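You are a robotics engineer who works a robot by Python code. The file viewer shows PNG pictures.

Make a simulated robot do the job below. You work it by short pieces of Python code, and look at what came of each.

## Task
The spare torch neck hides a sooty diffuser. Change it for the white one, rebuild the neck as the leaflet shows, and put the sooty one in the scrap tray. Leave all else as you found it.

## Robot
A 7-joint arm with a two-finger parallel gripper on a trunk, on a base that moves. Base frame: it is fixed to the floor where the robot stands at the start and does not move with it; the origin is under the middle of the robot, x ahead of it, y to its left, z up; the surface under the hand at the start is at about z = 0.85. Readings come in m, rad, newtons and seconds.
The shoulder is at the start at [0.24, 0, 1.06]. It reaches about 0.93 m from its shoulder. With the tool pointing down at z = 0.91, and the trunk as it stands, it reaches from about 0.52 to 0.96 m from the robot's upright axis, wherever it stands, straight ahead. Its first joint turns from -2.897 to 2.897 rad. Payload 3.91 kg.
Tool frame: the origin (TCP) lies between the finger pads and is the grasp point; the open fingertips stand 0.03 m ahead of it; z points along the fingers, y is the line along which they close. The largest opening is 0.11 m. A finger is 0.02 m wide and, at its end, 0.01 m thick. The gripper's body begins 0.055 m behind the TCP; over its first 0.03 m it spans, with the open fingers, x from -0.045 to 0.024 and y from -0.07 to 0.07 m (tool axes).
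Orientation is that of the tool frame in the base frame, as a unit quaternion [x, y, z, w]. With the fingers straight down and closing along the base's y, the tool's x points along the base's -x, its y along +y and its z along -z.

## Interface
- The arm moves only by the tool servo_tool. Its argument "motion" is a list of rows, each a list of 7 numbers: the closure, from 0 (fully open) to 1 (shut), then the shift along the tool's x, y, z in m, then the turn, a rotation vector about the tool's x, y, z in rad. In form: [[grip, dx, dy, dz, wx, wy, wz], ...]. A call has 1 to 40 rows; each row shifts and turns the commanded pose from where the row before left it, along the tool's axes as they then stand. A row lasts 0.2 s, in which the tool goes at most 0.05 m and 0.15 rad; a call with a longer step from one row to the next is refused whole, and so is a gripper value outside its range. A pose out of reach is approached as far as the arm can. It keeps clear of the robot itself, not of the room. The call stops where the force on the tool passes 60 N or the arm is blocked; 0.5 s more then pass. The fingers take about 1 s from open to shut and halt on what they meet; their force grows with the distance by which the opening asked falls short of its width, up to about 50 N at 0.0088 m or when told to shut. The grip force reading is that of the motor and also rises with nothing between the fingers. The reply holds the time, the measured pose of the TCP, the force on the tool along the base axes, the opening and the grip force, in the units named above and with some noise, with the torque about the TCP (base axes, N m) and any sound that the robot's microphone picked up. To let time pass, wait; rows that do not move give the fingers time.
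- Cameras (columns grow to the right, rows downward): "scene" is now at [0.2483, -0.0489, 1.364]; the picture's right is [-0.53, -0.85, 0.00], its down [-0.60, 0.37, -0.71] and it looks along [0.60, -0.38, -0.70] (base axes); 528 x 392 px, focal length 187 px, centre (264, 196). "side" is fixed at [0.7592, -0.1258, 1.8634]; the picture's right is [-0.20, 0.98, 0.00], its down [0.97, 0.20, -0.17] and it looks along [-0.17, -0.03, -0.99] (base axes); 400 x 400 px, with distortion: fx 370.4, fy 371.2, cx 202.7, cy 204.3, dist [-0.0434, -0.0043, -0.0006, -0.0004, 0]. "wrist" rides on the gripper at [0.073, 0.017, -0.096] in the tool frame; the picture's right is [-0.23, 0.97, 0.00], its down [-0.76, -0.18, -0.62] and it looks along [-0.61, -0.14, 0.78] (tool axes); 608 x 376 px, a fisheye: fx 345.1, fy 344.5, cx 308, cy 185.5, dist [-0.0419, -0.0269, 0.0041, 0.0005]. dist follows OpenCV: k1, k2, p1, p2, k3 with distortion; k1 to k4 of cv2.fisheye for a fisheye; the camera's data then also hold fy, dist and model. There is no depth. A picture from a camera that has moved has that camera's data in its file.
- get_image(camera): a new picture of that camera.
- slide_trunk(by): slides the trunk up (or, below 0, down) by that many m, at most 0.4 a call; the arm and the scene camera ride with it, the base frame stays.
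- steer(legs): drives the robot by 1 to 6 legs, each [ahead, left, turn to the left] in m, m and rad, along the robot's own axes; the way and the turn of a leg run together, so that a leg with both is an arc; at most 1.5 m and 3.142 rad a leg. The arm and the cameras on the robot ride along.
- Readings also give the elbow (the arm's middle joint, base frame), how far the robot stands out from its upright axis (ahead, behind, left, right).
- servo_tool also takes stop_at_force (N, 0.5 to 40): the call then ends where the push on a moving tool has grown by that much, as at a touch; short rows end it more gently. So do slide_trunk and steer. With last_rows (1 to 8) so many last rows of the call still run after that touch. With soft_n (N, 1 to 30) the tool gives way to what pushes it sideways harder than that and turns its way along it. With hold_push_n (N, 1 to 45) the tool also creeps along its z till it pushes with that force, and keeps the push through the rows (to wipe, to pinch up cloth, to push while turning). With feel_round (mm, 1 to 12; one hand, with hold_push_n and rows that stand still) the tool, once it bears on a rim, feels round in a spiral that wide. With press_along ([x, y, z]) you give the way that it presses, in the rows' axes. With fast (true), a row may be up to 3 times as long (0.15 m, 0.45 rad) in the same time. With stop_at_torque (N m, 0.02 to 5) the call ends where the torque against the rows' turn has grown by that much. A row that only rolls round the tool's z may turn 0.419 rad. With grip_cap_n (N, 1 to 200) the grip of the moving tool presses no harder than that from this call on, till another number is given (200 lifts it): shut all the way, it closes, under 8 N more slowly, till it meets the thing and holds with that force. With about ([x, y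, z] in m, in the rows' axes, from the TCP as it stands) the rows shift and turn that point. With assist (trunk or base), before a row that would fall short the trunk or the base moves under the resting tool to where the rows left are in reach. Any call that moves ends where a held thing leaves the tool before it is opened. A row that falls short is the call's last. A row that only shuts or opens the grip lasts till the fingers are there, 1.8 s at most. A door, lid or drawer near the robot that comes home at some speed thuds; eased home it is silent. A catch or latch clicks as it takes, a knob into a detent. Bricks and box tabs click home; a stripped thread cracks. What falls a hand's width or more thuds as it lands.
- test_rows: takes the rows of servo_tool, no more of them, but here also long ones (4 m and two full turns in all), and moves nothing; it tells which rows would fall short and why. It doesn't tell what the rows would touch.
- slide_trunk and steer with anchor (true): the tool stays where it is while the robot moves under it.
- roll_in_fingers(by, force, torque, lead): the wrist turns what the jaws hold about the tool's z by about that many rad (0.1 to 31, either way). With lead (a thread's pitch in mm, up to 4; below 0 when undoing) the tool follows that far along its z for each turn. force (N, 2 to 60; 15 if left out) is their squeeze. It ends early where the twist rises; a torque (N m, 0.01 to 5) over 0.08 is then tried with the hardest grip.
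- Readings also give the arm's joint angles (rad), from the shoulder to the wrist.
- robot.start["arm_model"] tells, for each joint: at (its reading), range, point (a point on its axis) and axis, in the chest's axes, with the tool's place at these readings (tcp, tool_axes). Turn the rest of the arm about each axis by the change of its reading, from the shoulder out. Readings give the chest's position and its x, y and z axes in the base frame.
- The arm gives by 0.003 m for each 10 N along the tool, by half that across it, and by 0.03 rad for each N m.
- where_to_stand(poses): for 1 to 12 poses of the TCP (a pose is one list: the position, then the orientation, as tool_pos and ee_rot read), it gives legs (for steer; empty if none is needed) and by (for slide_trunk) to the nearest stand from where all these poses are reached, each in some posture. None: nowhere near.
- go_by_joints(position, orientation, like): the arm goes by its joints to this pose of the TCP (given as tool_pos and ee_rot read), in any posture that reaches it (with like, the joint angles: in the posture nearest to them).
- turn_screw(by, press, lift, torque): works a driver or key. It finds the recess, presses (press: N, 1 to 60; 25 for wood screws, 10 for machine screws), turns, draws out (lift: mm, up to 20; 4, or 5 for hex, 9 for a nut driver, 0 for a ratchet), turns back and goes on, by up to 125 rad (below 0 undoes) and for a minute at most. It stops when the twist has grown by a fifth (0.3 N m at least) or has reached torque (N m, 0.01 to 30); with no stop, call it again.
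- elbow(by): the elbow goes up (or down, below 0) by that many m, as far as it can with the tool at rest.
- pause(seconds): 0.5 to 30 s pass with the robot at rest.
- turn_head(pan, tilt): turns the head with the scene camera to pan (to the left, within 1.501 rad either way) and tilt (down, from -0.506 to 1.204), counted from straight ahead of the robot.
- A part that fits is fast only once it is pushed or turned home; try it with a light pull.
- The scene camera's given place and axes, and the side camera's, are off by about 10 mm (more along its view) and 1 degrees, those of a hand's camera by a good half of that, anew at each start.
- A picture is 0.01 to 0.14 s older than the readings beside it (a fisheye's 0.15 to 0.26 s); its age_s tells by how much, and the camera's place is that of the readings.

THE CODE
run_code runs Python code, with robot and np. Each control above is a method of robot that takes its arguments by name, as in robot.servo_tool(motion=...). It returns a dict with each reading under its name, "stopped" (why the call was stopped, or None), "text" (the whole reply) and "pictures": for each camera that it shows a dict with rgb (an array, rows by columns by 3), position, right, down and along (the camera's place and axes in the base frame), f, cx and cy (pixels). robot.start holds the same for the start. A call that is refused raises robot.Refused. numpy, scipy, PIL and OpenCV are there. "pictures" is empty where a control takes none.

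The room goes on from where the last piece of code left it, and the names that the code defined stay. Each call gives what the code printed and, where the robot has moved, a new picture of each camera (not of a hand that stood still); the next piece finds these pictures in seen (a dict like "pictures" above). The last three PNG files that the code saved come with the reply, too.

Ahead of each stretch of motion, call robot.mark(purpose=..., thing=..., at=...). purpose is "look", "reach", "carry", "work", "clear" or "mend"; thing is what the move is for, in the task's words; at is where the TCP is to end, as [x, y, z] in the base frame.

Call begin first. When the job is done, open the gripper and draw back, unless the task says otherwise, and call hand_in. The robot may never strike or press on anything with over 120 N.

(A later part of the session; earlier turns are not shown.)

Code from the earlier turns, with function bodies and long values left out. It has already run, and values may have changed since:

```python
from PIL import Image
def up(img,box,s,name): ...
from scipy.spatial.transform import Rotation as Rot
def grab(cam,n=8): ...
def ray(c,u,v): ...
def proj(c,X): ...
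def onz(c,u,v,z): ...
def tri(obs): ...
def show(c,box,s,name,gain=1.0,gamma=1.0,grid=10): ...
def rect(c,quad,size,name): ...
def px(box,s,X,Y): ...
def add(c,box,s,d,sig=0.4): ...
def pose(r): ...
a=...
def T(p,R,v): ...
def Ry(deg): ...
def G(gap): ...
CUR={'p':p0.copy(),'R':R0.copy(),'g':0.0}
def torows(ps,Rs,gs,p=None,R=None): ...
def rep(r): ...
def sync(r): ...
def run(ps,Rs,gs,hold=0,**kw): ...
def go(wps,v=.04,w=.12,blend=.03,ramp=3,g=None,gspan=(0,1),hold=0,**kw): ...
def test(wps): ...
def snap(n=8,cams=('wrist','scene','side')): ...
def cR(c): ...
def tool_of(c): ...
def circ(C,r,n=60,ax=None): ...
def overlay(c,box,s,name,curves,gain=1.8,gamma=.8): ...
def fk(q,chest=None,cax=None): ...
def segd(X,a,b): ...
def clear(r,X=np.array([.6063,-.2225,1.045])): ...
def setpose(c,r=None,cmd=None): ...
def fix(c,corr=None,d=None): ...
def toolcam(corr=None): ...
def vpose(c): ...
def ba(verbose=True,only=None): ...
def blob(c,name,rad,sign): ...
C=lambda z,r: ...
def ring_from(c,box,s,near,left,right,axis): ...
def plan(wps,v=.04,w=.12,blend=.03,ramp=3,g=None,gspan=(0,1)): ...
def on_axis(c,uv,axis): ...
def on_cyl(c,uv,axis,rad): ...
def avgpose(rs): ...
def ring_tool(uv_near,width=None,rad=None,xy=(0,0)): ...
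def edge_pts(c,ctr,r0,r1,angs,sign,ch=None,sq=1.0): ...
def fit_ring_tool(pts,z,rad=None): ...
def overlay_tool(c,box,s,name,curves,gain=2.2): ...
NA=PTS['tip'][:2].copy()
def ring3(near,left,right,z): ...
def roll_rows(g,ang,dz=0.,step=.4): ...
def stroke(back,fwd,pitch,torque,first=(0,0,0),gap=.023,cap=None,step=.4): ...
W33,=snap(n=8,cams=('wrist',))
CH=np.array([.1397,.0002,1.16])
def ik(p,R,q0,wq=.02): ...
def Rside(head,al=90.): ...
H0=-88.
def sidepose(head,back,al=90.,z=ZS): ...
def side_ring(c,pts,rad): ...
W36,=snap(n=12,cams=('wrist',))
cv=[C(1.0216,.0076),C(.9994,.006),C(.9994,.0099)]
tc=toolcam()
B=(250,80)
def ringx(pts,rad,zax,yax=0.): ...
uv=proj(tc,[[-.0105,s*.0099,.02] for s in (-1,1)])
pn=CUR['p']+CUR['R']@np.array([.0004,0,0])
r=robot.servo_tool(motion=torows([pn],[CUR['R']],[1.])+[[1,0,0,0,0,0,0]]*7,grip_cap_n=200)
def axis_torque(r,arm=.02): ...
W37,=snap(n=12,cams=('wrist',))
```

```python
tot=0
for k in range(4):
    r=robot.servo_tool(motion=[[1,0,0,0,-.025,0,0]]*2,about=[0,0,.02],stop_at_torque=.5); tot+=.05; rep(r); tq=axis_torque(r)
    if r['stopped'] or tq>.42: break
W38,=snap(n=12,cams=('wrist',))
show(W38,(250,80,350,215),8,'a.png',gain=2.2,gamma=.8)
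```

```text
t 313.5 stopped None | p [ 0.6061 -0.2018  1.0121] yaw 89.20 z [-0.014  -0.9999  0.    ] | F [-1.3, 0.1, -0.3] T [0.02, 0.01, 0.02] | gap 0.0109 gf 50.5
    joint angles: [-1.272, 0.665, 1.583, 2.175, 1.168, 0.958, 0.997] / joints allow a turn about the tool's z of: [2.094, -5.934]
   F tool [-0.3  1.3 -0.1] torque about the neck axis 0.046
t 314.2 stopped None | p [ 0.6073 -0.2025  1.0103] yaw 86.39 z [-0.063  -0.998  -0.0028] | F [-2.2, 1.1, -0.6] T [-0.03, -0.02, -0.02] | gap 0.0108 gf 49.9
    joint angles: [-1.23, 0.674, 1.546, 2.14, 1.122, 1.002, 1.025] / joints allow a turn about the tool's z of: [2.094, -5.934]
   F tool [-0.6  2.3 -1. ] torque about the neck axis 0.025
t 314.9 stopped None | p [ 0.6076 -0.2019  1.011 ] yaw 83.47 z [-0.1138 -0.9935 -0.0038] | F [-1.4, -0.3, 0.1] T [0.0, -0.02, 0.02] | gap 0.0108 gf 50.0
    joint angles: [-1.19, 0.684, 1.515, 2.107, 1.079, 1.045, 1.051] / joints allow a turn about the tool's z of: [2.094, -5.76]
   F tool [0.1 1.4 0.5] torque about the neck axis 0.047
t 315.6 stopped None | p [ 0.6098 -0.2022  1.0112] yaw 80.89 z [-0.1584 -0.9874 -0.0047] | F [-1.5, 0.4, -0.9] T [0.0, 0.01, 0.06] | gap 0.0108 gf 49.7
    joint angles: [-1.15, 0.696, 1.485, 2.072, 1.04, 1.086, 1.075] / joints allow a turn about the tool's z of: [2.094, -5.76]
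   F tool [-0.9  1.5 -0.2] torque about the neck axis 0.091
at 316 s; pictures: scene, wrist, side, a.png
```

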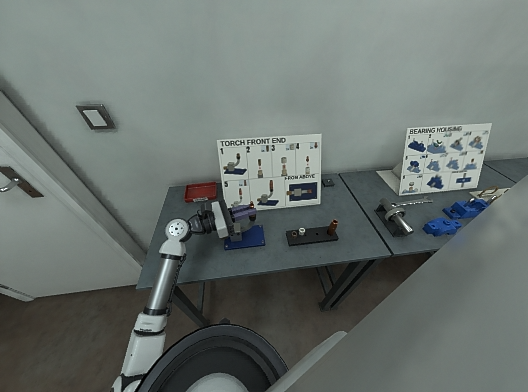

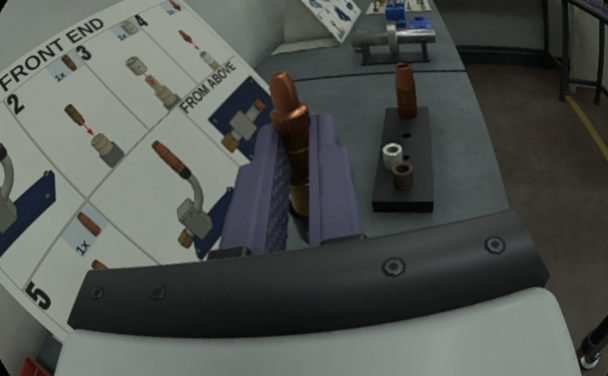

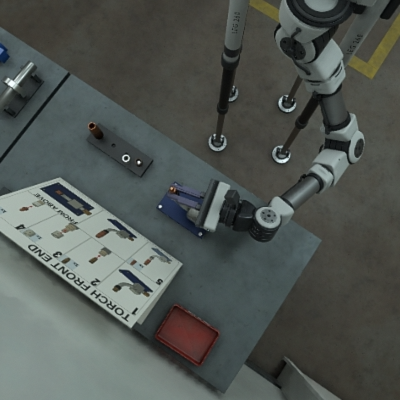

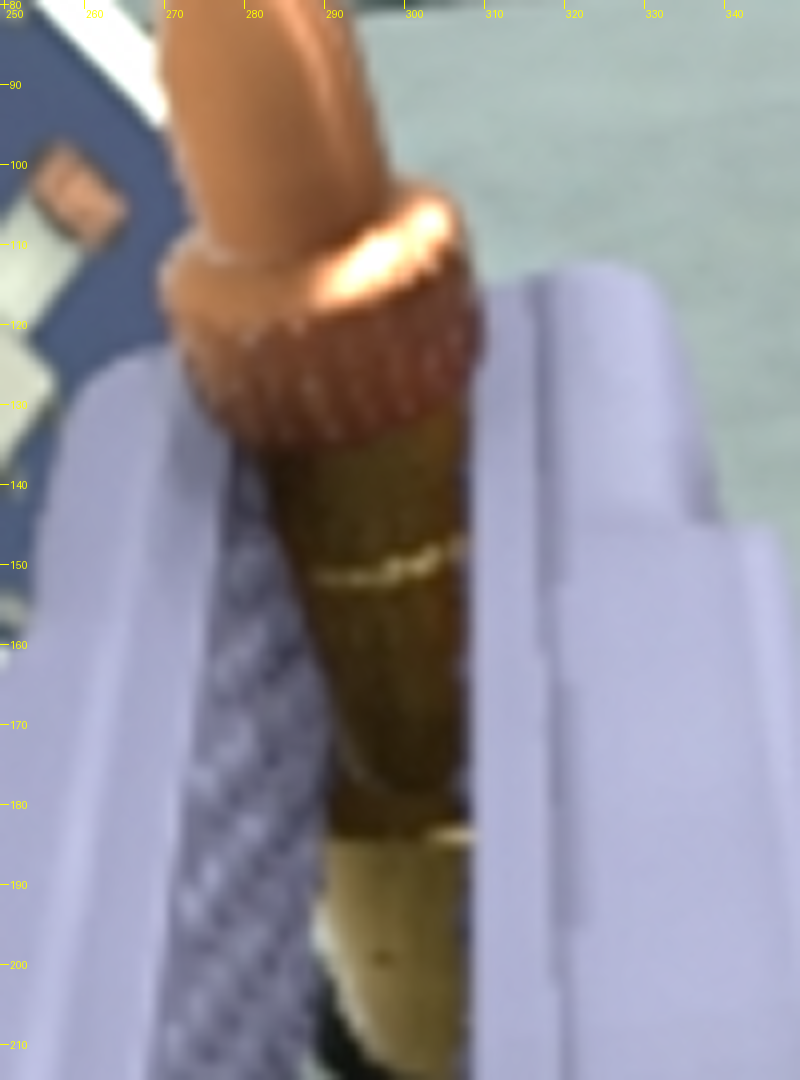

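```python
for k in range(7):
    r=robot.servo_tool(motion=[[1,0,0,0,-.03,0,0]]*2,about=[0,0,.02],stop_at_torque=.5); tot+=.06; rep(r); tq=axis_torque(r); print('   total',round(tot,2),'elbow',r['elbow'])
    if r['stopped'] or tq>.38: break
clear(r)
W38,=snap(n=12,cams=('wrist',))
show(W38,(250,80,350,215),8,'a.png',gain=2.2,gamma=.8)
```

```text
t 316.4 stopped None | p [ 0.6108 -0.2023  1.0107] yaw 77.31 z [-0.2197 -0.9755 -0.0066] | F [-2.3, 0.7, 0.8] T [-0.01, 0.01, 0.09] | gap 0.0108 gf 50.2
    joint angles: [-1.101, 0.714, 1.452, 2.03, 0.993, 1.136, 1.105] / joints allow a turn about the tool's z of: [1.92, -5.76]
   F tool [ 0.8  2.4 -0.2] torque about the neck axis 0.138
   total 0.26 elbow [0.3833, 0.1974, 0.8897]
t 317.2 stopped None | p [ 0.6134 -0.2031  1.0115] yaw 73.90 z [-0.2773 -0.9608 -0.0017] | F [2.1, -2.2, -0.3] T [0.04, 0.0, 0.12] | gap 0.0108 gf 50.2
    joint angles: [-1.054, 0.73, 1.424, 1.984, 0.948, 1.187, 1.134] / joints allow a turn about the tool's z of: [1.92, -5.585]
   F tool [-0.3 -2.6  1.5] torque about the neck axis 0.067
   total 0.32 elbow [0.3899, 0.1979, 0.8942]
t 318.1 stopped None | p [ 0.6122 -0.2035  1.0123] yaw 70.55 z [-0.333  -0.9429 -0.0052] | F [-0.3, 1.2, 0.6] T [-0.02, 0.0, 0.1] | gap 0.0108 gf 49.8
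    joint angles: [-1.007, 0.749, 1.398, 1.943, 0.908, 1.236, 1.157] / joints allow a turn about the tool's z of: [1.92, -5.585]
   F tool [ 0.6  0.7 -1. ] torque about the neck axis 0.114
   total 0.38 elbow [0.4046, 0.1935, 0.8998]
t 318.9 stopped None | p [ 0.6134 -0.2044  1.0112] yaw 67.22 z [-0.3872 -0.922  -0.0063] | F [-1.6, 1.1, -0.2] T [0.04, -0.03, 0.06] | gap 0.0108 gf 50.1
    joint angles: [-0.962, 0.768, 1.375, 1.899, 0.871, 1.285, 1.182] / joints allow a turn about the tool's z of: [1.92, -5.585]
   F tool [-0.2  1.9 -0.4] torque about the neck axis 0.098
   total 0.44 elbow [0.4141, 0.1888, 0.9055]
t 320.1 stopped None | p [ 0.6147 -0.204   1.0125] yaw 63.80 z [-0.4414 -0.8973 -0.0022] | F [1.6, -2.0, 0.0] T [0.06, -0.09, 0.13] | gap 0.0108 gf 50.0
    joint angles: [-0.918, 0.787, 1.354, 1.855, 0.833, 1.335, 1.208] / joints allow a turn about the tool's z of: [1.92, -5.585]
   F tool [ 0.  -2.3  1.1] torque about the neck axis 0.084
   total 0.5 elbow [0.4251, 0.1848, 0.9131]
t 320.9 stopped None | p [ 0.6165 -0.2054  1.0112] yaw 60.57 z [-0.4914 -0.8709 -0.0058] | F [2.1, -2.0, 0.1] T [0.04, -0.07, 0.12] | gap 0.0108 gf 50.1
    joint angles: [-0.874, 0.81, 1.337, 1.813, 0.803, 1.384, 1.227] / joints allow a turn about the tool's z of: [1.92, -5.585]
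   F tool [ 0.1 -2.8  0.7] torque about the neck axis 0.064
   total 0.56 elbow [0.4374, 0.1811, 0.9172]
t 321.6 stopped None | p [ 0.6169 -0.2051  1.0103] yaw 57.01 z [-0.5445 -0.8387 -0.0033] | F [-0.5, -0.7, 0.7] T [0.02, -0.07, 0.12] | gap 0.0108 gf 50.2
    joint angles: [-0.833, 0.827, 1.321, 1.768, 0.77, 1.435, 1.248] / joints allow a turn about the tool's z of: [1.92, -5.411]
   F tool [0.7 0.  0.9] torque about the neck axis 0.121
   total 0.62 elbow [0.4472, 0.1778, 0.9226]
elbow [0.4472, 0.1778, 0.9226] pts [[0.293, 0.059, 1.087], [0.447, 0.178, 0.923], [0.553, 0.121, 0.936], [0.728, -0.032, 1.013], [0.69, -0.091, 1.012]]
dist to neck top [np.float64(0.423), np.float64(0.414), np.float64(0.364), np.float64(0.229), np.float64(0.16)]
at 322 s; pictures: scene, wrist, side, a.png
```

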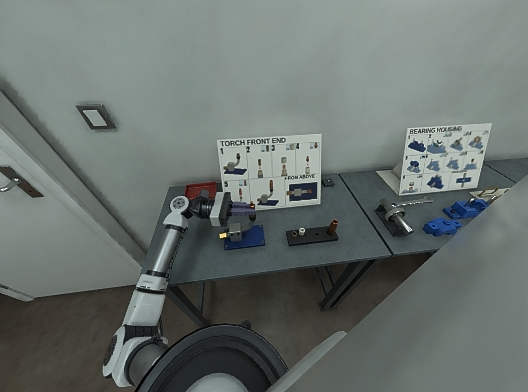

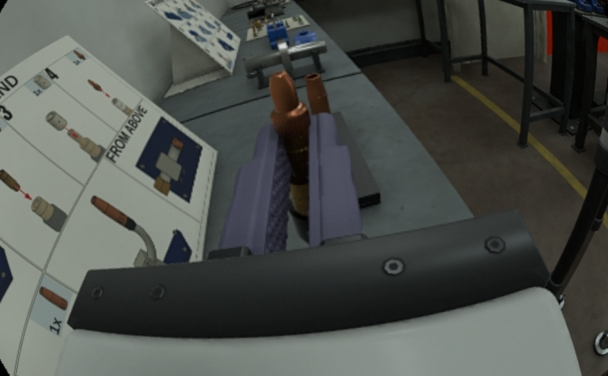

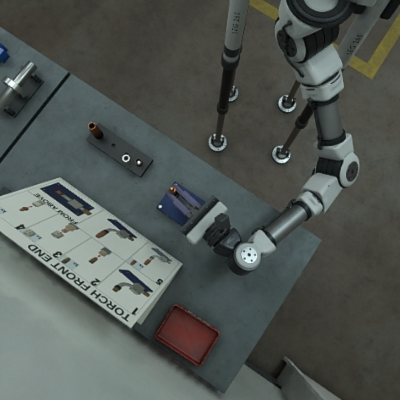

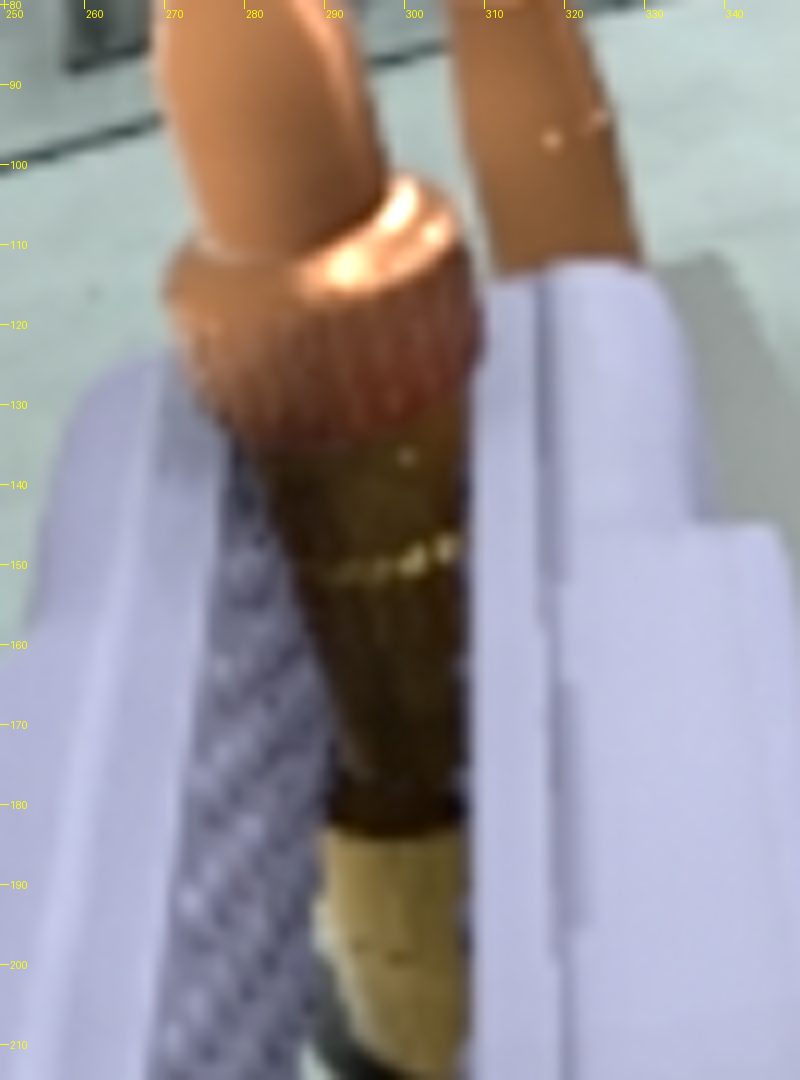

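```python
tq=[]
for k in range(4):
    r=robot.pause(seconds=.5); tq.append(axis_torque(r))
print(r['text'])
from scipy.ndimage import map_coordinates
import matplotlib; matplotlib.use('Agg'); import matplotlib.pyplot as plt
W39,=snap(n=24,cams=('wrist',))
fig,ax=plt.subplots(2,1,figsize=(12,8))
a=np.radians(np.arange(-75,75,.5))
for c,l in ((W36,'before grip'),(W37,'gripped'),(W39,'after 0.62')):
    prof=[]
    for x in np.arange(.0128,.0172,.0004):
        uv=proj(toolcam(),np.stack([x+0*a,.0075*np.sin(a),.02-.0075*np.cos(a)],1)); prof.append(map_coordinates(c['avg'].mean(2),[uv[:,1],uv[:,0]],order=3))
    from scipy.ndimage import gaussian_filter1d
    pr=np.mean(prof,0); ax[0].plot(np.degrees(a),pr,label=l); ax[1].plot(np.degrees(a),pr/gaussian_filter1d(pr,14),label=l)
ax[0].legend(); plt.savefig('a.png')
show(W37,(265,100,320,190),12,'b.png',gain=3,gamma=.8); show(W39,(265,100,320,190),12,'c.png',gain=3,gamma=.8)
```

```text
F tool [-0.1 -2.1  0.2] torque about the neck axis 0.017
   F tool [-0.  -2.8  0.5] torque about the neck axis 0.035
   F tool [ 0.  -3.   0.3] torque about the neck axis -0.020
   F tool [-0.  -2.8  0.6] torque about the neck axis -0.045
t: 323.6
tool_pos: [0.6169, -0.2051, 1.0103]
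ee_rot: [-0.338, 0.622, -0.336, -0.621]
wrist_force: [2.0, -2.0, -0.5]
mean force: [2.0, -2.0, -0.02]
wrist_torque: [0.04, -0.06, 0.01]
finger_gap: 0.0108
grip_force: 49.7
joint angles: [-0.829, 0.827, 1.319, 1.766, 0.768, 1.438, 1.25]
elbow: [0.4472, 0.1778, 0.9226]
trunk travel left (down, up): [-0.675, 0.008]
robot x, y, heading: [-0.0031, -0.0013, -0.004]
stands out: [0.787, 0.34, 0.34, 0.34]
chest position: [0.1401, 0.0004, 1.16]
chest axes: [[1.0, 0.0, -0.0004], [0.0, 1.0, 0.0002], [0.0004, -0.0002, 1.0]]
head pan, tilt: [-0.559, 0.778]
Traceback (most recent call last):
  File "code57", line 7, in <module>
    import matplotlib; matplotlib.use('Agg'); import matplotlib.pyplot as plt
    ^^^^^^^^^^^^^^^^^
ModuleNotFoundError: No module named 'matplotlib'
at 324 s; pictures: scene, wrist, side
```

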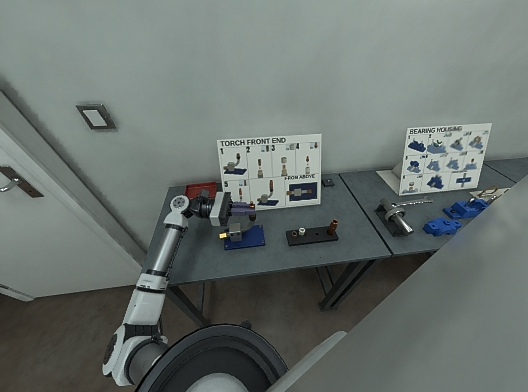

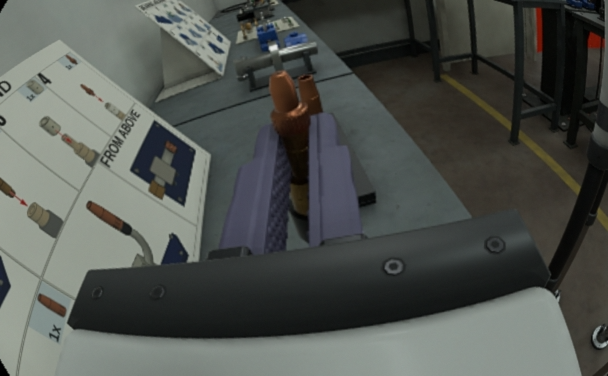

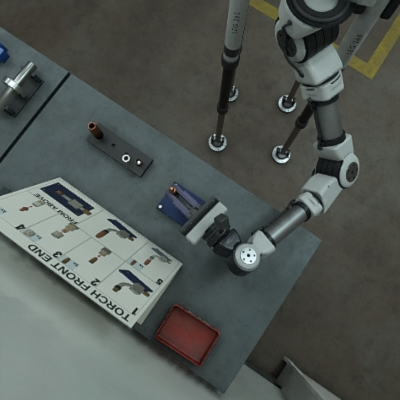

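```python
from scipy.ndimage import map_coordinates,gaussian_filter1d
from PIL import ImageDraw
W39,=snap(n=24,cams=('wrist',))
a=np.radians(np.arange(-75,75,.5))
def kn(c):
    prof=[]
    for x in np.arange(.0128,.0172,.0004):
        uv=proj(toolcam(),np.stack([x+0*a,.0075*np.sin(a),.02-.0075*np.cos(a)],1)); prof.append(map_coordinates(c['avg'].mean(2),[uv[:,1],uv[:,0]],order=3))
    pr=np.mean(prof,0); return pr/gaussian_filter1d(pr,14)-1
im=Image.new('RGB',(1200,600),'white'); d=ImageDraw.Draw(im)
for i,(c,col) in enumerate(((W36,'black'),(W37,'blue'),(W38,'green'),(W39,'red'))):
    pr=kn(c); d.line([(4*j,100+130*i-600*v) for j,v in enumerate(pr)],fill=col)
    m=np.abs(a)<.9; sp=[(abs(np.sum(pr[m]*np.exp(-1j*n*a[m]))),n,np.angle(np.sum(pr[m]*np.exp(-1j*n*a[m])))) for n in range(14,60)]; print(np.round(sorted(sp)[::-1][:3],2).tolist())
im.save('a.png')
show(W37,(265,100,320,190),12,'b.png',gain=3,gamma=.8); show(W39,(265,100,320,190),12,'c.png',gain=3,gamma=.8)
```

```text
[[5.15, 23.0, 1.77], [4.65, 24.0, 1.45], [4.49, 22.0, 2.04]]
[[8.02, 24.0, 0.47], [7.31, 25.0, 0.39], [7.3, 23.0, 0.55]]
[[5.43, 23.0, 1.98], [5.01, 24.0, 1.85], [4.58, 22.0, 2.12]]
[[4.32, 23.0, 1.16], [3.83, 22.0, 1.26], [3.75, 24.0, 1.02]]
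at 324 s; pictures: a.png, b.png, c.png
```

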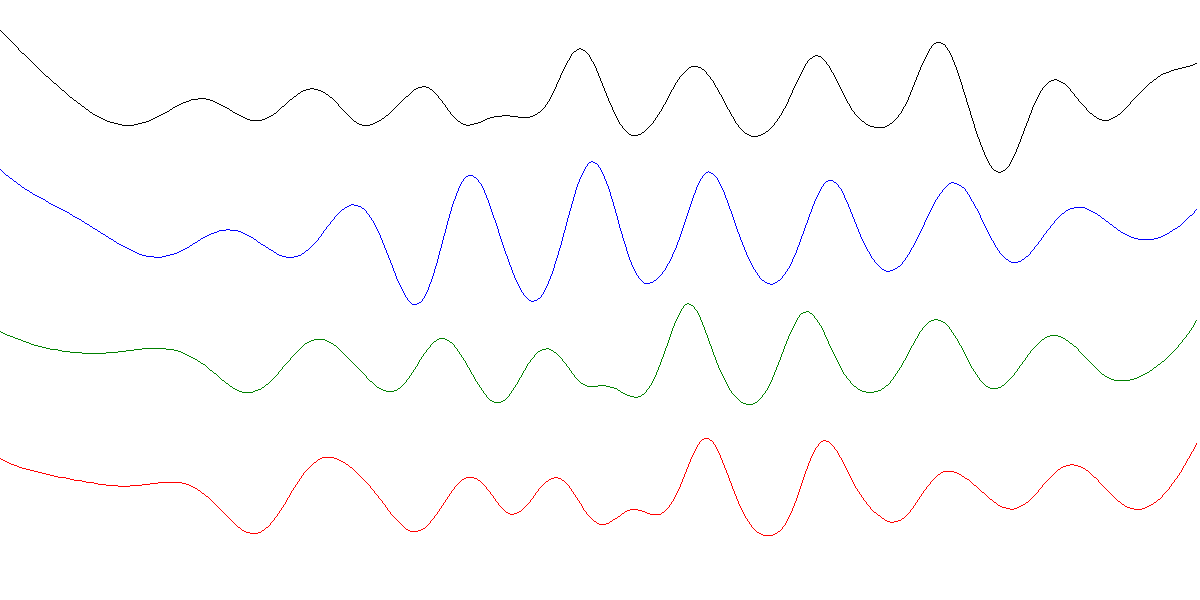

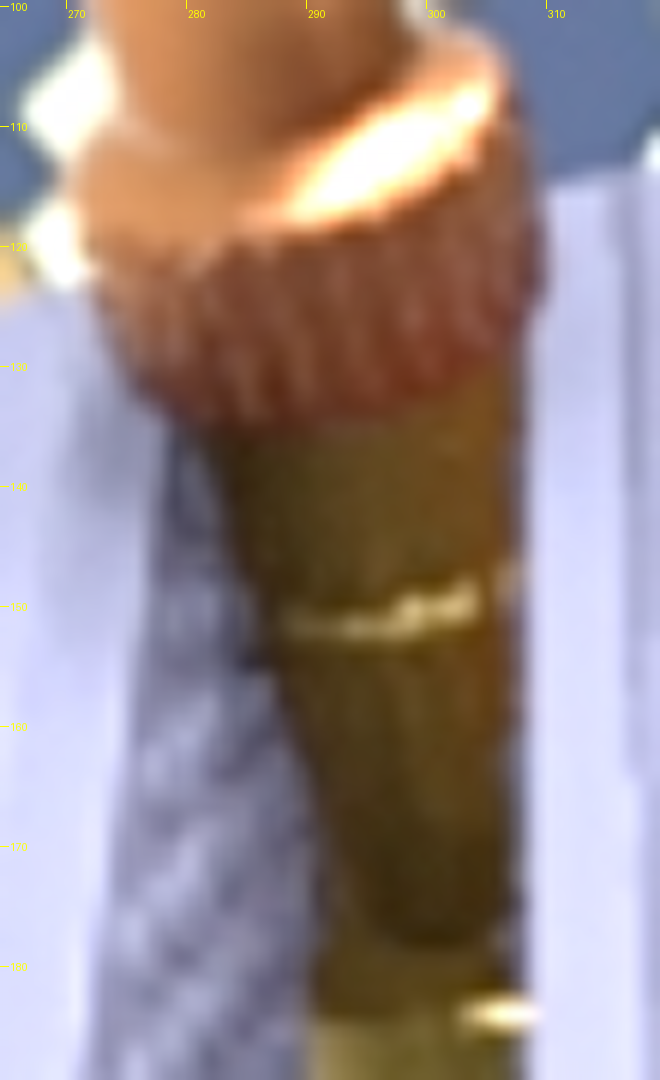

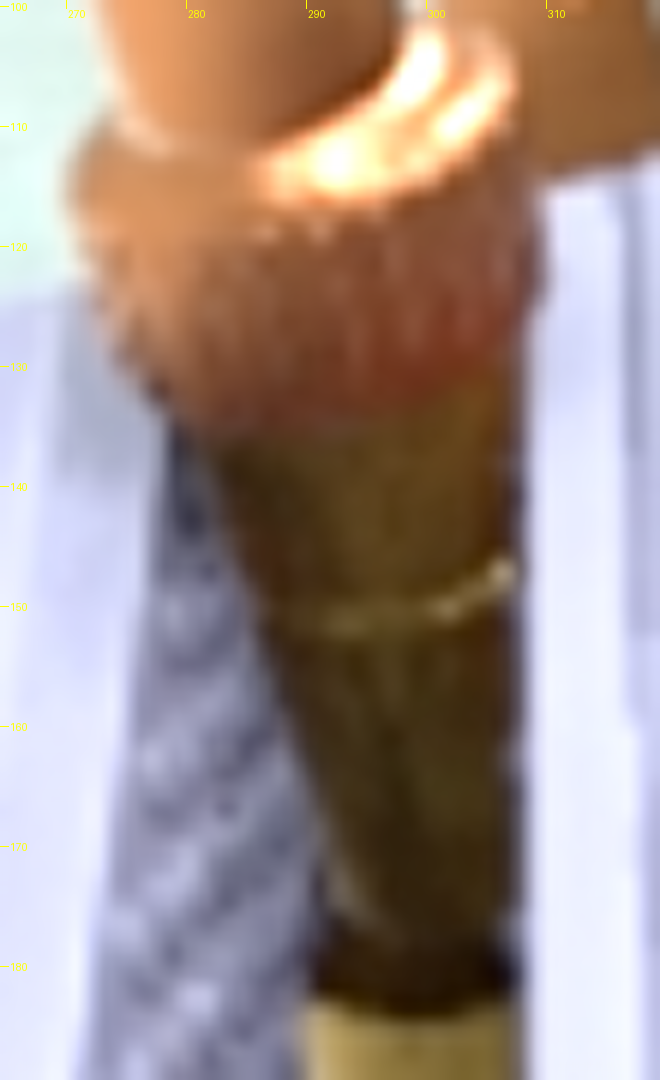

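```python
r=robot.servo_tool(motion=[[1,0,0,0,-.09,0,0]]*3,about=[0,0,.02],stop_at_torque=.35); rep(r); axis_torque(r); clear(r)
W40,=snap(n=16,cams=('wrist',)); pr=kn(W40); m=np.abs(a)<.9; print(np.angle(np.sum(pr[m]*np.exp(-1j*24*a[m]))))
```

```text
t 324.6 stopped None | p [ 0.6226 -0.2082  1.0103] yaw 41.59 z [-0.748  -0.6637  0.    ] | F [2.9, -1.8, -0.3] T [0.04, -0.12, 0.26] | gap 0.0108 gf 50.1
    joint angles: [-0.642, 0.918, 1.272, 1.571, 0.651, 1.669, 1.333] / joints allow a turn about the tool's z of: [1.92, -5.411]
   F tool [-0.3 -3.3 -1. ] torque about the neck axis 0.195
elbow [0.4935, 0.1481, 0.9495] pts [[0.309, 0.052, 1.094], [0.494, 0.148, 0.95], [0.599, 0.089, 0.955], [0.774, -0.072, 1.012], [0.722, -0.118, 1.012]]
dist to neck top [np.float64(0.408), np.float64(0.382), np.float64(0.325), np.float64(0.228), np.float64(0.159)]
2.2129076790515234
at 325 s; pictures: scene, wrist, side
```

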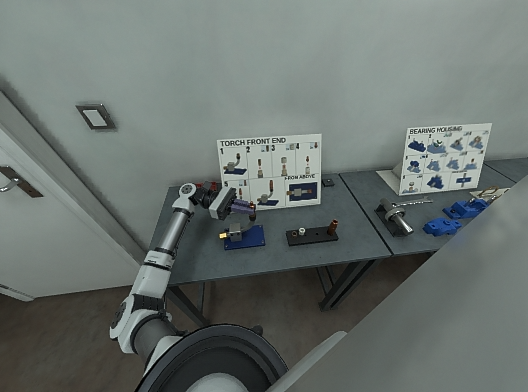

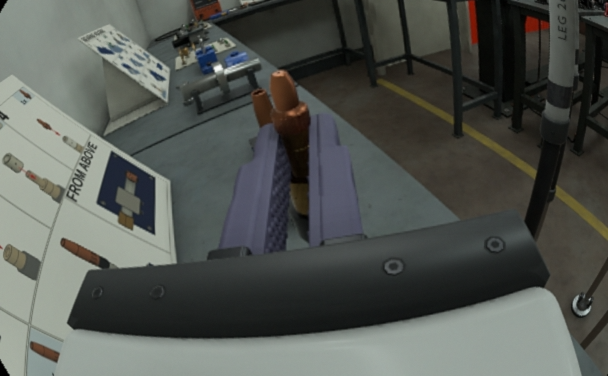

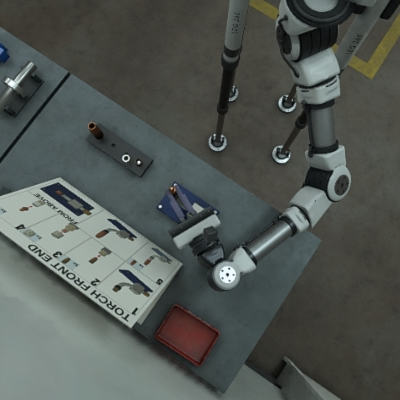

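```python
p_est=np.mean([pose(r)[0],tool_of(W40)[0]],0)
Hn=H0-np.degrees(tot+.27); print(Hn)
pc=CUR['p']+CUR['R'][:,2]*.02; Rn=Rot.from_rotvec([0,0,-(tot+.27)]).as_matrix()@CUR['R']; pc=pc-Rn[:,2]*.02
print(p_est,pc,Rot.from_matrix(Rn.T@pose(r)[1]).as_rotvec())
CUR['p'],CUR['R']=pc,Rn
wps=[sidepose(-135,.06,80,1.018),sidepose(-145,.07,35,1.04),sidepose(-185,.052,4,1.04),(np.r_[NA,1.078],Ry(-23.5)),(np.r_[NA,1.0505],Ry(-23.5))]
ps,Rs,gs=plan(wps,v=.025,w=.11,blend=.02)
q=np.array(r['joint angles'])
for p_,R_ in list(zip(ps,Rs))[1::2]:
    q,e=ik(p_,R_,q); P,_,_=fk(q,CH); print(np.round(p_+R_[:,2]*.03,3),np.round(q,2),round(e,3),'elbow',np.round(P[3],2),np.round(P[4],2),'wrist',np.round(P[5],2))
print(len(ps),robot.test_rows(motion=torows(ps,Rs,gs))['text'])
```

```text
-138.99324376664327
[ 0.62170102 -0.2077316   1.01019405] [ 0.621618   -0.20941856  1.0113    ] [ 0.01011516  0.         -0.        ]
[ 0.614 -0.214  1.018] [-0.66  0.98  1.26  1.56  0.69  1.68  1.32] 0.0 elbow [0.5  0.16 0.97] [0.61 0.1  0.98] wrist [ 0.78 -0.05  1.04]
[ 0.625 -0.203  1.031] [-0.66  1.1   1.24  1.59  0.76  1.69  1.3 ] 0.0 elbow [0.52 0.17 1.01] [0.62 0.12 1.03] wrist [ 0.79 -0.05  1.1 ]
[ 0.624 -0.206  1.043] [-0.63  1.22  1.23  1.64  0.84  1.7   1.27] 0.0 elbow [0.54 0.18 1.05] [0.63 0.11 1.07] wrist [ 0.78 -0.07  1.16]
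[ 0.624 -0.207  1.056] [-0.6   1.34  1.22  1.68  0.91  1.73  1.24] 0.0 elbow [0.55 0.17 1.09] [0.64 0.1  1.12] wrist [ 0.76 -0.1   1.21]
[ 0.624 -0.209  1.069] [-0.56  1.46  1.22  1.71  0.99  1.76  1.22] 0.0 elbow [0.56 0.16 1.13] [0.64 0.08 1.17] wrist [ 0.74 -0.13  1.26]
[ 0.62  -0.211  1.07 ] [-0.52  1.51  1.22  1.75  1.05  1.8   1.31] 0.0 elbow [0.57 0.15 1.15] [0.64 0.06 1.19] wrist [ 0.72 -0.15  1.28]
[ 0.616 -0.214  1.067] [-0.49  1.55  1.23  1.79  1.13  1.83  1.42] 0.0 elbow [0.57 0.14 1.16] [0.64 0.05 1.2 ] wrist [ 0.7  -0.18  1.29]
[ 0.612 -0.217  1.065] [-0.46  1.58  1.24  1.85  1.21  1.84  1.53] 0.0 elbow [0.58 0.13 1.18] [0.63 0.03 1.22] wrist [ 0.67 -0.2   1.29]
[ 0.608 -0.221  1.063] [-0.44  1.62  1.24  1.92  1.29  1.85  1.63] 0.0 elbow [0.58 0.12 1.19] [0.62 0.02 1.23] wrist [ 0.64 -0.22  1.3 ]
[ 0.607 -0.222  1.056] [-0.43  1.62  1.25  1.97  1.36  1.85  1.78] 0.0 elbow [0.58 0.12 1.19] [0.61 0.01 1.22] wrist [ 0.62 -0.22  1.29]
[ 0.606 -0.222  1.043] [-0.45  1.59  1.27  2.01  1.42  1.83  1.96] 0.0 elbow [0.58 0.12 1.18] [0.61 0.01 1.21] wrist [ 0.61 -0.22  1.28]
[ 0.606 -0.222  1.02 ] [-0.45  1.56  1.31  2.03  1.46  1.81  1.96] 0.0 elbow [0.58 0.13 1.17] [0.61 0.02 1.2 ] wrist [ 0.61 -0.22  1.26]
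24 every row is in reach
at 325 s; pictures: scene, wrist, side
```

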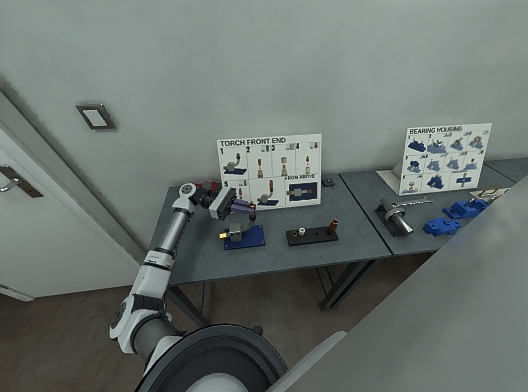

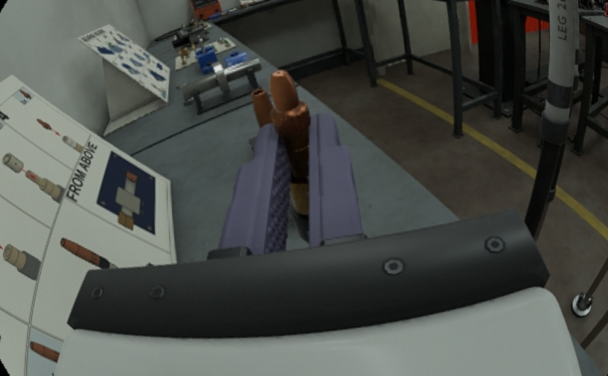

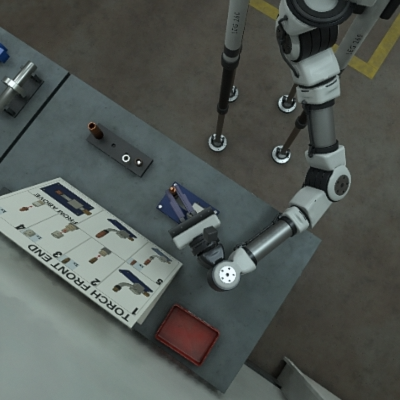

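```python
robot.mark(purpose='reach',thing='contact tip',at=[*NA,1.0525])
r=robot.servo_tool(motion=[[G(.032),0,0,0,0,0,0]]); CUR['g']=G(.032); rep(r)
wps[-1]=(np.r_[NA,1.055],Ry(-23.5))
r=go(wps,v=.025,w=.11,blend=.02,hold=2)
W41,=snap(n=12,cams=('wrist',)); W41['cmd']=(CUR['p'].copy(),CUR['R'].copy()); print(fix(W41) and vpose(W41)[0])
cv=[C(1.0447,.003),C(1.0216,.0076),C(.9992,.006),C(.9992,.0099)]
overlay(W41,(270,70,330,190),9,'a.png',cv,gain=2.2)
```

```text
t 325.9 stopped None | p [ 0.6201 -0.2086  1.0111] yaw 41.23 z [-0.7521 -0.659   0.0026] | F [0.5, 0.4, 0.3] T [0.01, -0.01, 0.04] | gap 0.0318 gf 0.1
    mean force: [0.76, -0.38, -0.82] / joint angles: [-0.637, 0.918, 1.272, 1.567, 0.649, 1.676, 1.335] / joints allow a turn about the tool's z of: [1.92, -5.411]
t 331.0 stopped None | p [ 0.6047 -0.2214  1.0554] yaw -23.43 z [-0.0035  0.0028 -1.    ] | F [-0.4, -0.9, 0.0] T [0.02, -0.02, 0.0] | gap 0.0318 gf 0.1
    mean force: [-0.75, -0.05, -0.33] / joint angles: [-0.489, 1.723, 1.393, 2.033, 1.351, 1.663, 1.981] / joints allow a turn about the tool's z of: [1.047, -5.061]
[ 0.60501163 -0.22126448  1.05493593]
at 331 s; pictures: scene, wrist, side, a.png
```

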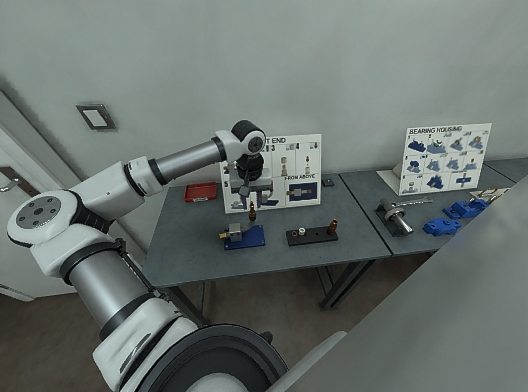

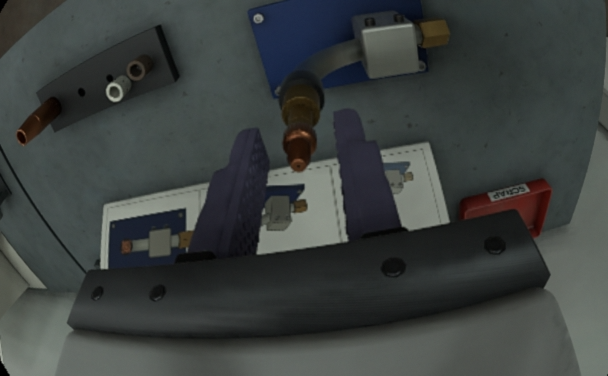

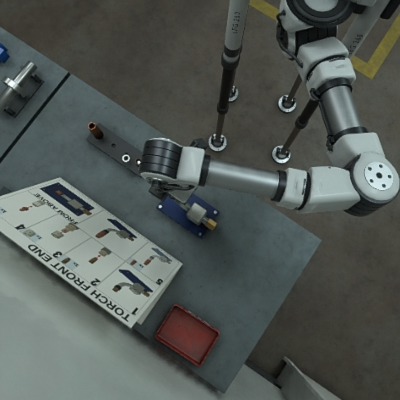

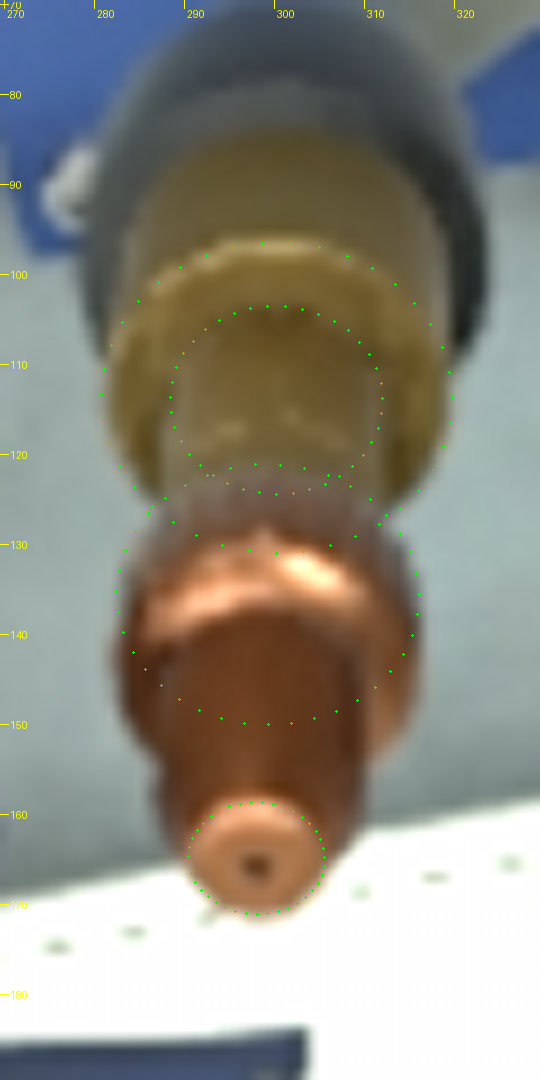

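```python
pn=CUR['p']+CUR['R']@np.array([-.001,-.0004,.0025])
r=robot.servo_tool(motion=torows([pn],[CUR['R']],[G(.022)])+[[1,0,0,0,0,0,0]]*2,grip_cap_n=35); CUR['p']=pn; CUR['g']=1.; rep(r)
W42,=snap(n=12,cams=('wrist',))
robot.mark(purpose='work',thing='contact tip',at=[*NA,1.058])
r=robot.servo_tool(motion=[[1,0,0,0,0,0,-.06],[1,0,0,0,0,0,-.12]]+roll_rows(1,-4.1,-4.28/2/np.pi*.00125)+[[1,0,0,0,0,0,0]]); rep(r)
W43,=snap(n=12,cams=('wrist',))
show(W42,(270,75,330,190),9,'a.png',gain=2.4,gamma=.8,grid=5)
show(W43,(270,75,330,190),9,'b.png',gain=2.4,gamma=.8,grid=5)
```

```text
t 333.3 stopped None | p [ 0.6058 -0.222   1.0509] yaw -23.54 z [-0.0039  0.0008 -1.    ] | F [0.2, -0.1, 0.1] T [0.0, 0.01, -0.05] | gap 0.0134 gf 26.4
    mean force: [0.04, -0.13, 0.11] / joint angles: [-0.487, 1.719, 1.4, 2.032, 1.358, 1.66, 1.984] / joints allow a turn about the tool's z of: [1.047, -5.061]
t 336.5 stopped None | p [ 0.6067 -0.2223  1.052 ] yaw -137.55 z [ 0.0026 -0.0011 -1.    ] | F [4.1, -1.0, -0.8] T [0.01, -0.08, 0.0] | gap 0.0134 gf 27.0
    joint angles: [-0.51, 1.878, 1.491, 2.035, 1.264, 1.503, -2.265] / joints allow a turn about the tool's z of: [5.236, -0.873]
at 337 s; pictures: scene, wrist, side, a.png, b.png
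```

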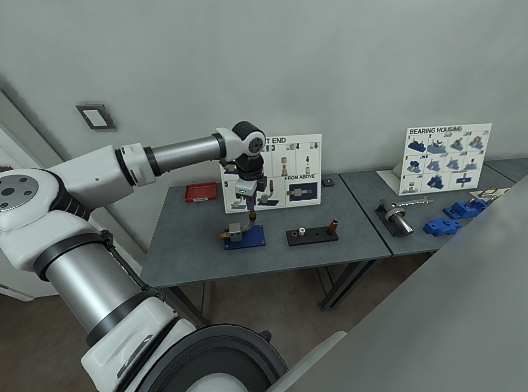

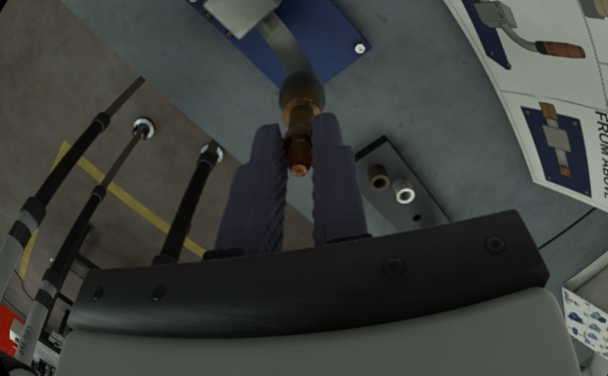

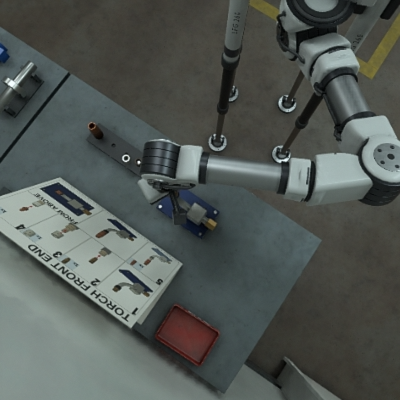

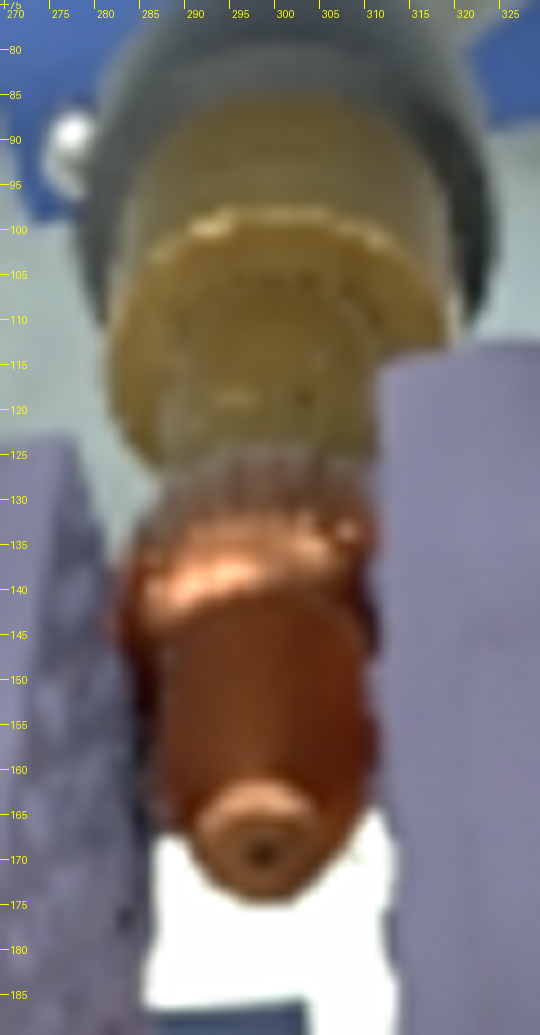

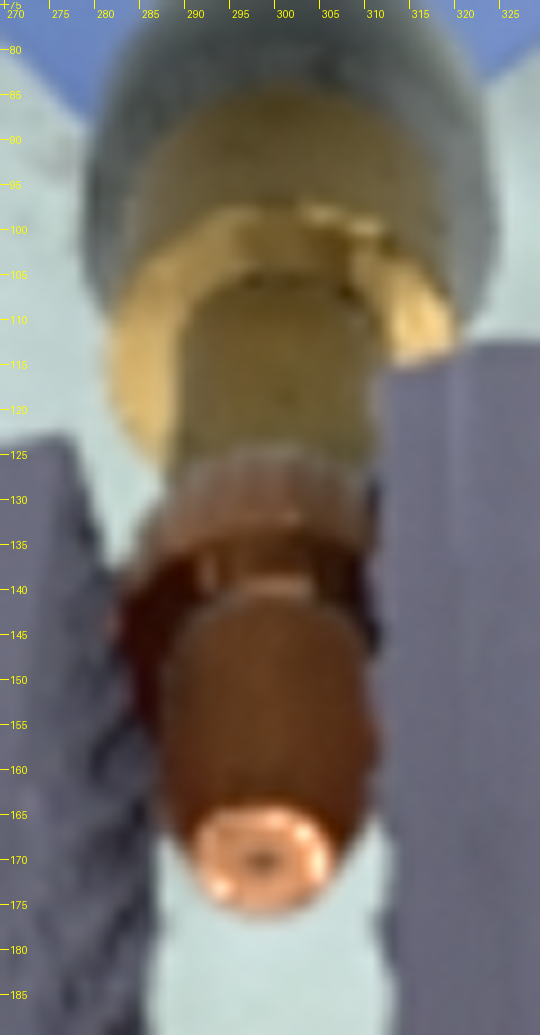

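```python
ims=[]
for c,y0 in ((W33,96),(W42,92),(W43,91)):
    ims.append(show(c,(280,y0,320,y0+40),13,'tmp.png',gain=3,gamma=.9,grid=5))
    g=c['avg'][y0:y0+40,297:304].mean((1,2)); print(y0,np.round(g).astype(int).tolist())
im=Image.new('RGB',(520*3,520)); [im.paste(q,(520*i,0)) for i,q in enumerate(ims)]; im.save('a.png')
import os; os.remove('tmp.png')
```

```text
96 [30, 31, 31, 31, 33, 35, 25, 14, 11, 12, 12, 12, 12, 17, 21, 20, 20, 20, 22, 23, 25, 26, 27, 27, 28, 28, 28, 28, 28, 28, 28, 28, 32, 38, 35, 31, 29, 28, 27, 27]
92 [27, 29, 30, 30, 29, 31, 40, 38, 29, 27, 27, 28, 28, 25, 23, 23, 23, 23, 24, 25, 26, 27, 27, 27, 27, 27, 27, 27, 27, 26, 27, 27, 32, 34, 30, 28, 26, 25, 23, 26]
91 [21, 22, 23, 23, 23, 23, 23, 28, 29, 27, 26, 26, 27, 26, 20, 16, 19, 20, 20, 21, 23, 24, 25, 25, 25, 25, 25, 25, 25, 26, 26, 26, 27, 32, 35, 31, 29, 27, 26, 25]
at 337 s; pictures: a.png
```

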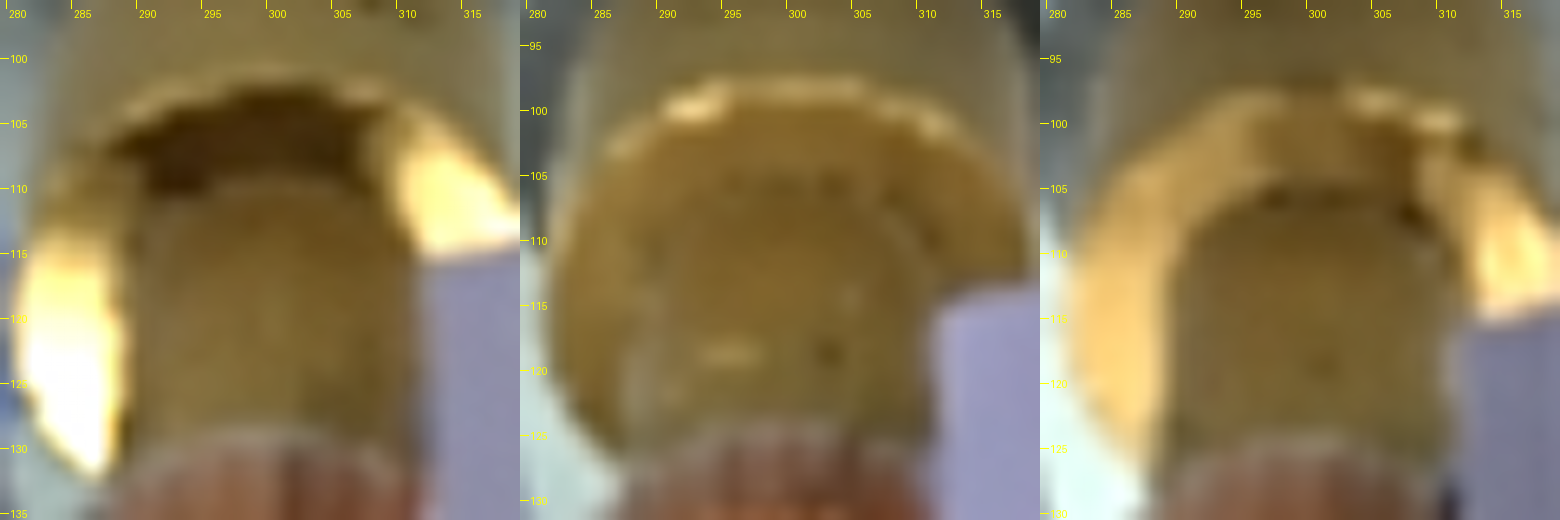

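```python
Rm=pose(r)[1]; sh=Rm.T@np.array([.0004,-.0001,0])
r=stroke(-4.3,-4.3,.00125,1.0,first=tuple(float(v) for v in sh))
r=robot.pause(seconds=.5); rep(r)
W44,S44=snap(n=16,cams=('wrist','scene'))
ims=[]
for c,y0 in ((W42,92),(W43,91),(W44,91)):
    ims.append(show(c,(280,y0,320,y0+40),13,'tmp.png',gain=3,gamma=.9,grid=5))
    g=c['avg'][y0:y0+40,297:304].mean((1,2)); print(y0,np.round(g).astype(int).tolist())
im=Image.new('RGB',(520*3,520)); [im.paste(q,(520*i,0)) for i,q in enumerate(ims)]; im.save('a.png'); os.remove('tmp.png')
```

```text
t 341.5 stopped None | p [ 0.6062 -0.2218  1.0544] yaw -24.37 z [-0.0039  0.0008 -1.    ] | F [0.1, 1.1, 0.4] T [-0.03, 0.01, 0.02] | gap 0.0134 gf 31.1
    joint angles: [-0.473, 1.658, 1.354, 2.028, 1.391, 1.726, 1.99] / joints allow a turn about the tool's z of: [1.047, -5.061]
t 344.3 stopped None | p [ 0.6057 -0.2223  1.0549] yaw -137.91 z [ 0.0007 -0.0019 -1.    ] | F [-0.3, 0.3, 1.3] T [-0.02, -0.02, -0.02] | gap 0.0134 gf 30.8
    joint angles: [-0.511, 1.888, 1.497, 2.032, 1.253, 1.492, -2.253] / joints allow a turn about the tool's z of: [5.236, -0.873]
t 344.8 stopped None | p [ 0.6057 -0.2223  1.0549] yaw -137.91 z [-0.0019 -0.0007 -1.    ] | F [0.5, 1.1, 0.9] T [0.0, 0.0, -0.02] | gap 0.0134 gf 31.1
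    mean force: [0.07, -0.16, -0.05] / joint angles: [-0.51, 1.888, 1.496, 2.032, 1.251, 1.494, -2.251]
92 [27, 29, 30, 30, 29, 31, 40, 38, 29, 27, 27, 28, 28, 25, 23, 23, 23, 23, 24, 25, 26, 27, 27, 27, 27, 27, 27, 27, 27, 26, 27, 27, 32, 34, 30, 28, 26, 25, 23, 26]
91 [21, 22, 23, 23, 23, 23, 23, 28, 29, 27, 26, 26, 27, 26, 20, 16, 19, 20, 20, 21, 23, 24, 25, 25, 25, 25, 25, 25, 25, 26, 26, 26, 27, 32, 35, 31, 29, 27, 26, 25]
91 [25, 25, 25, 26, 32, 35, 32, 30, 30, 30, 30, 19, 12, 22, 23, 22, 23, 24, 26, 27, 27, 27, 27, 27, 26, 26, 26, 26, 26, 26, 27, 30, 36, 34, 30, 28, 27, 27, 25, 23]
at 345 s; pictures: scene, wrist, side, a.png
```

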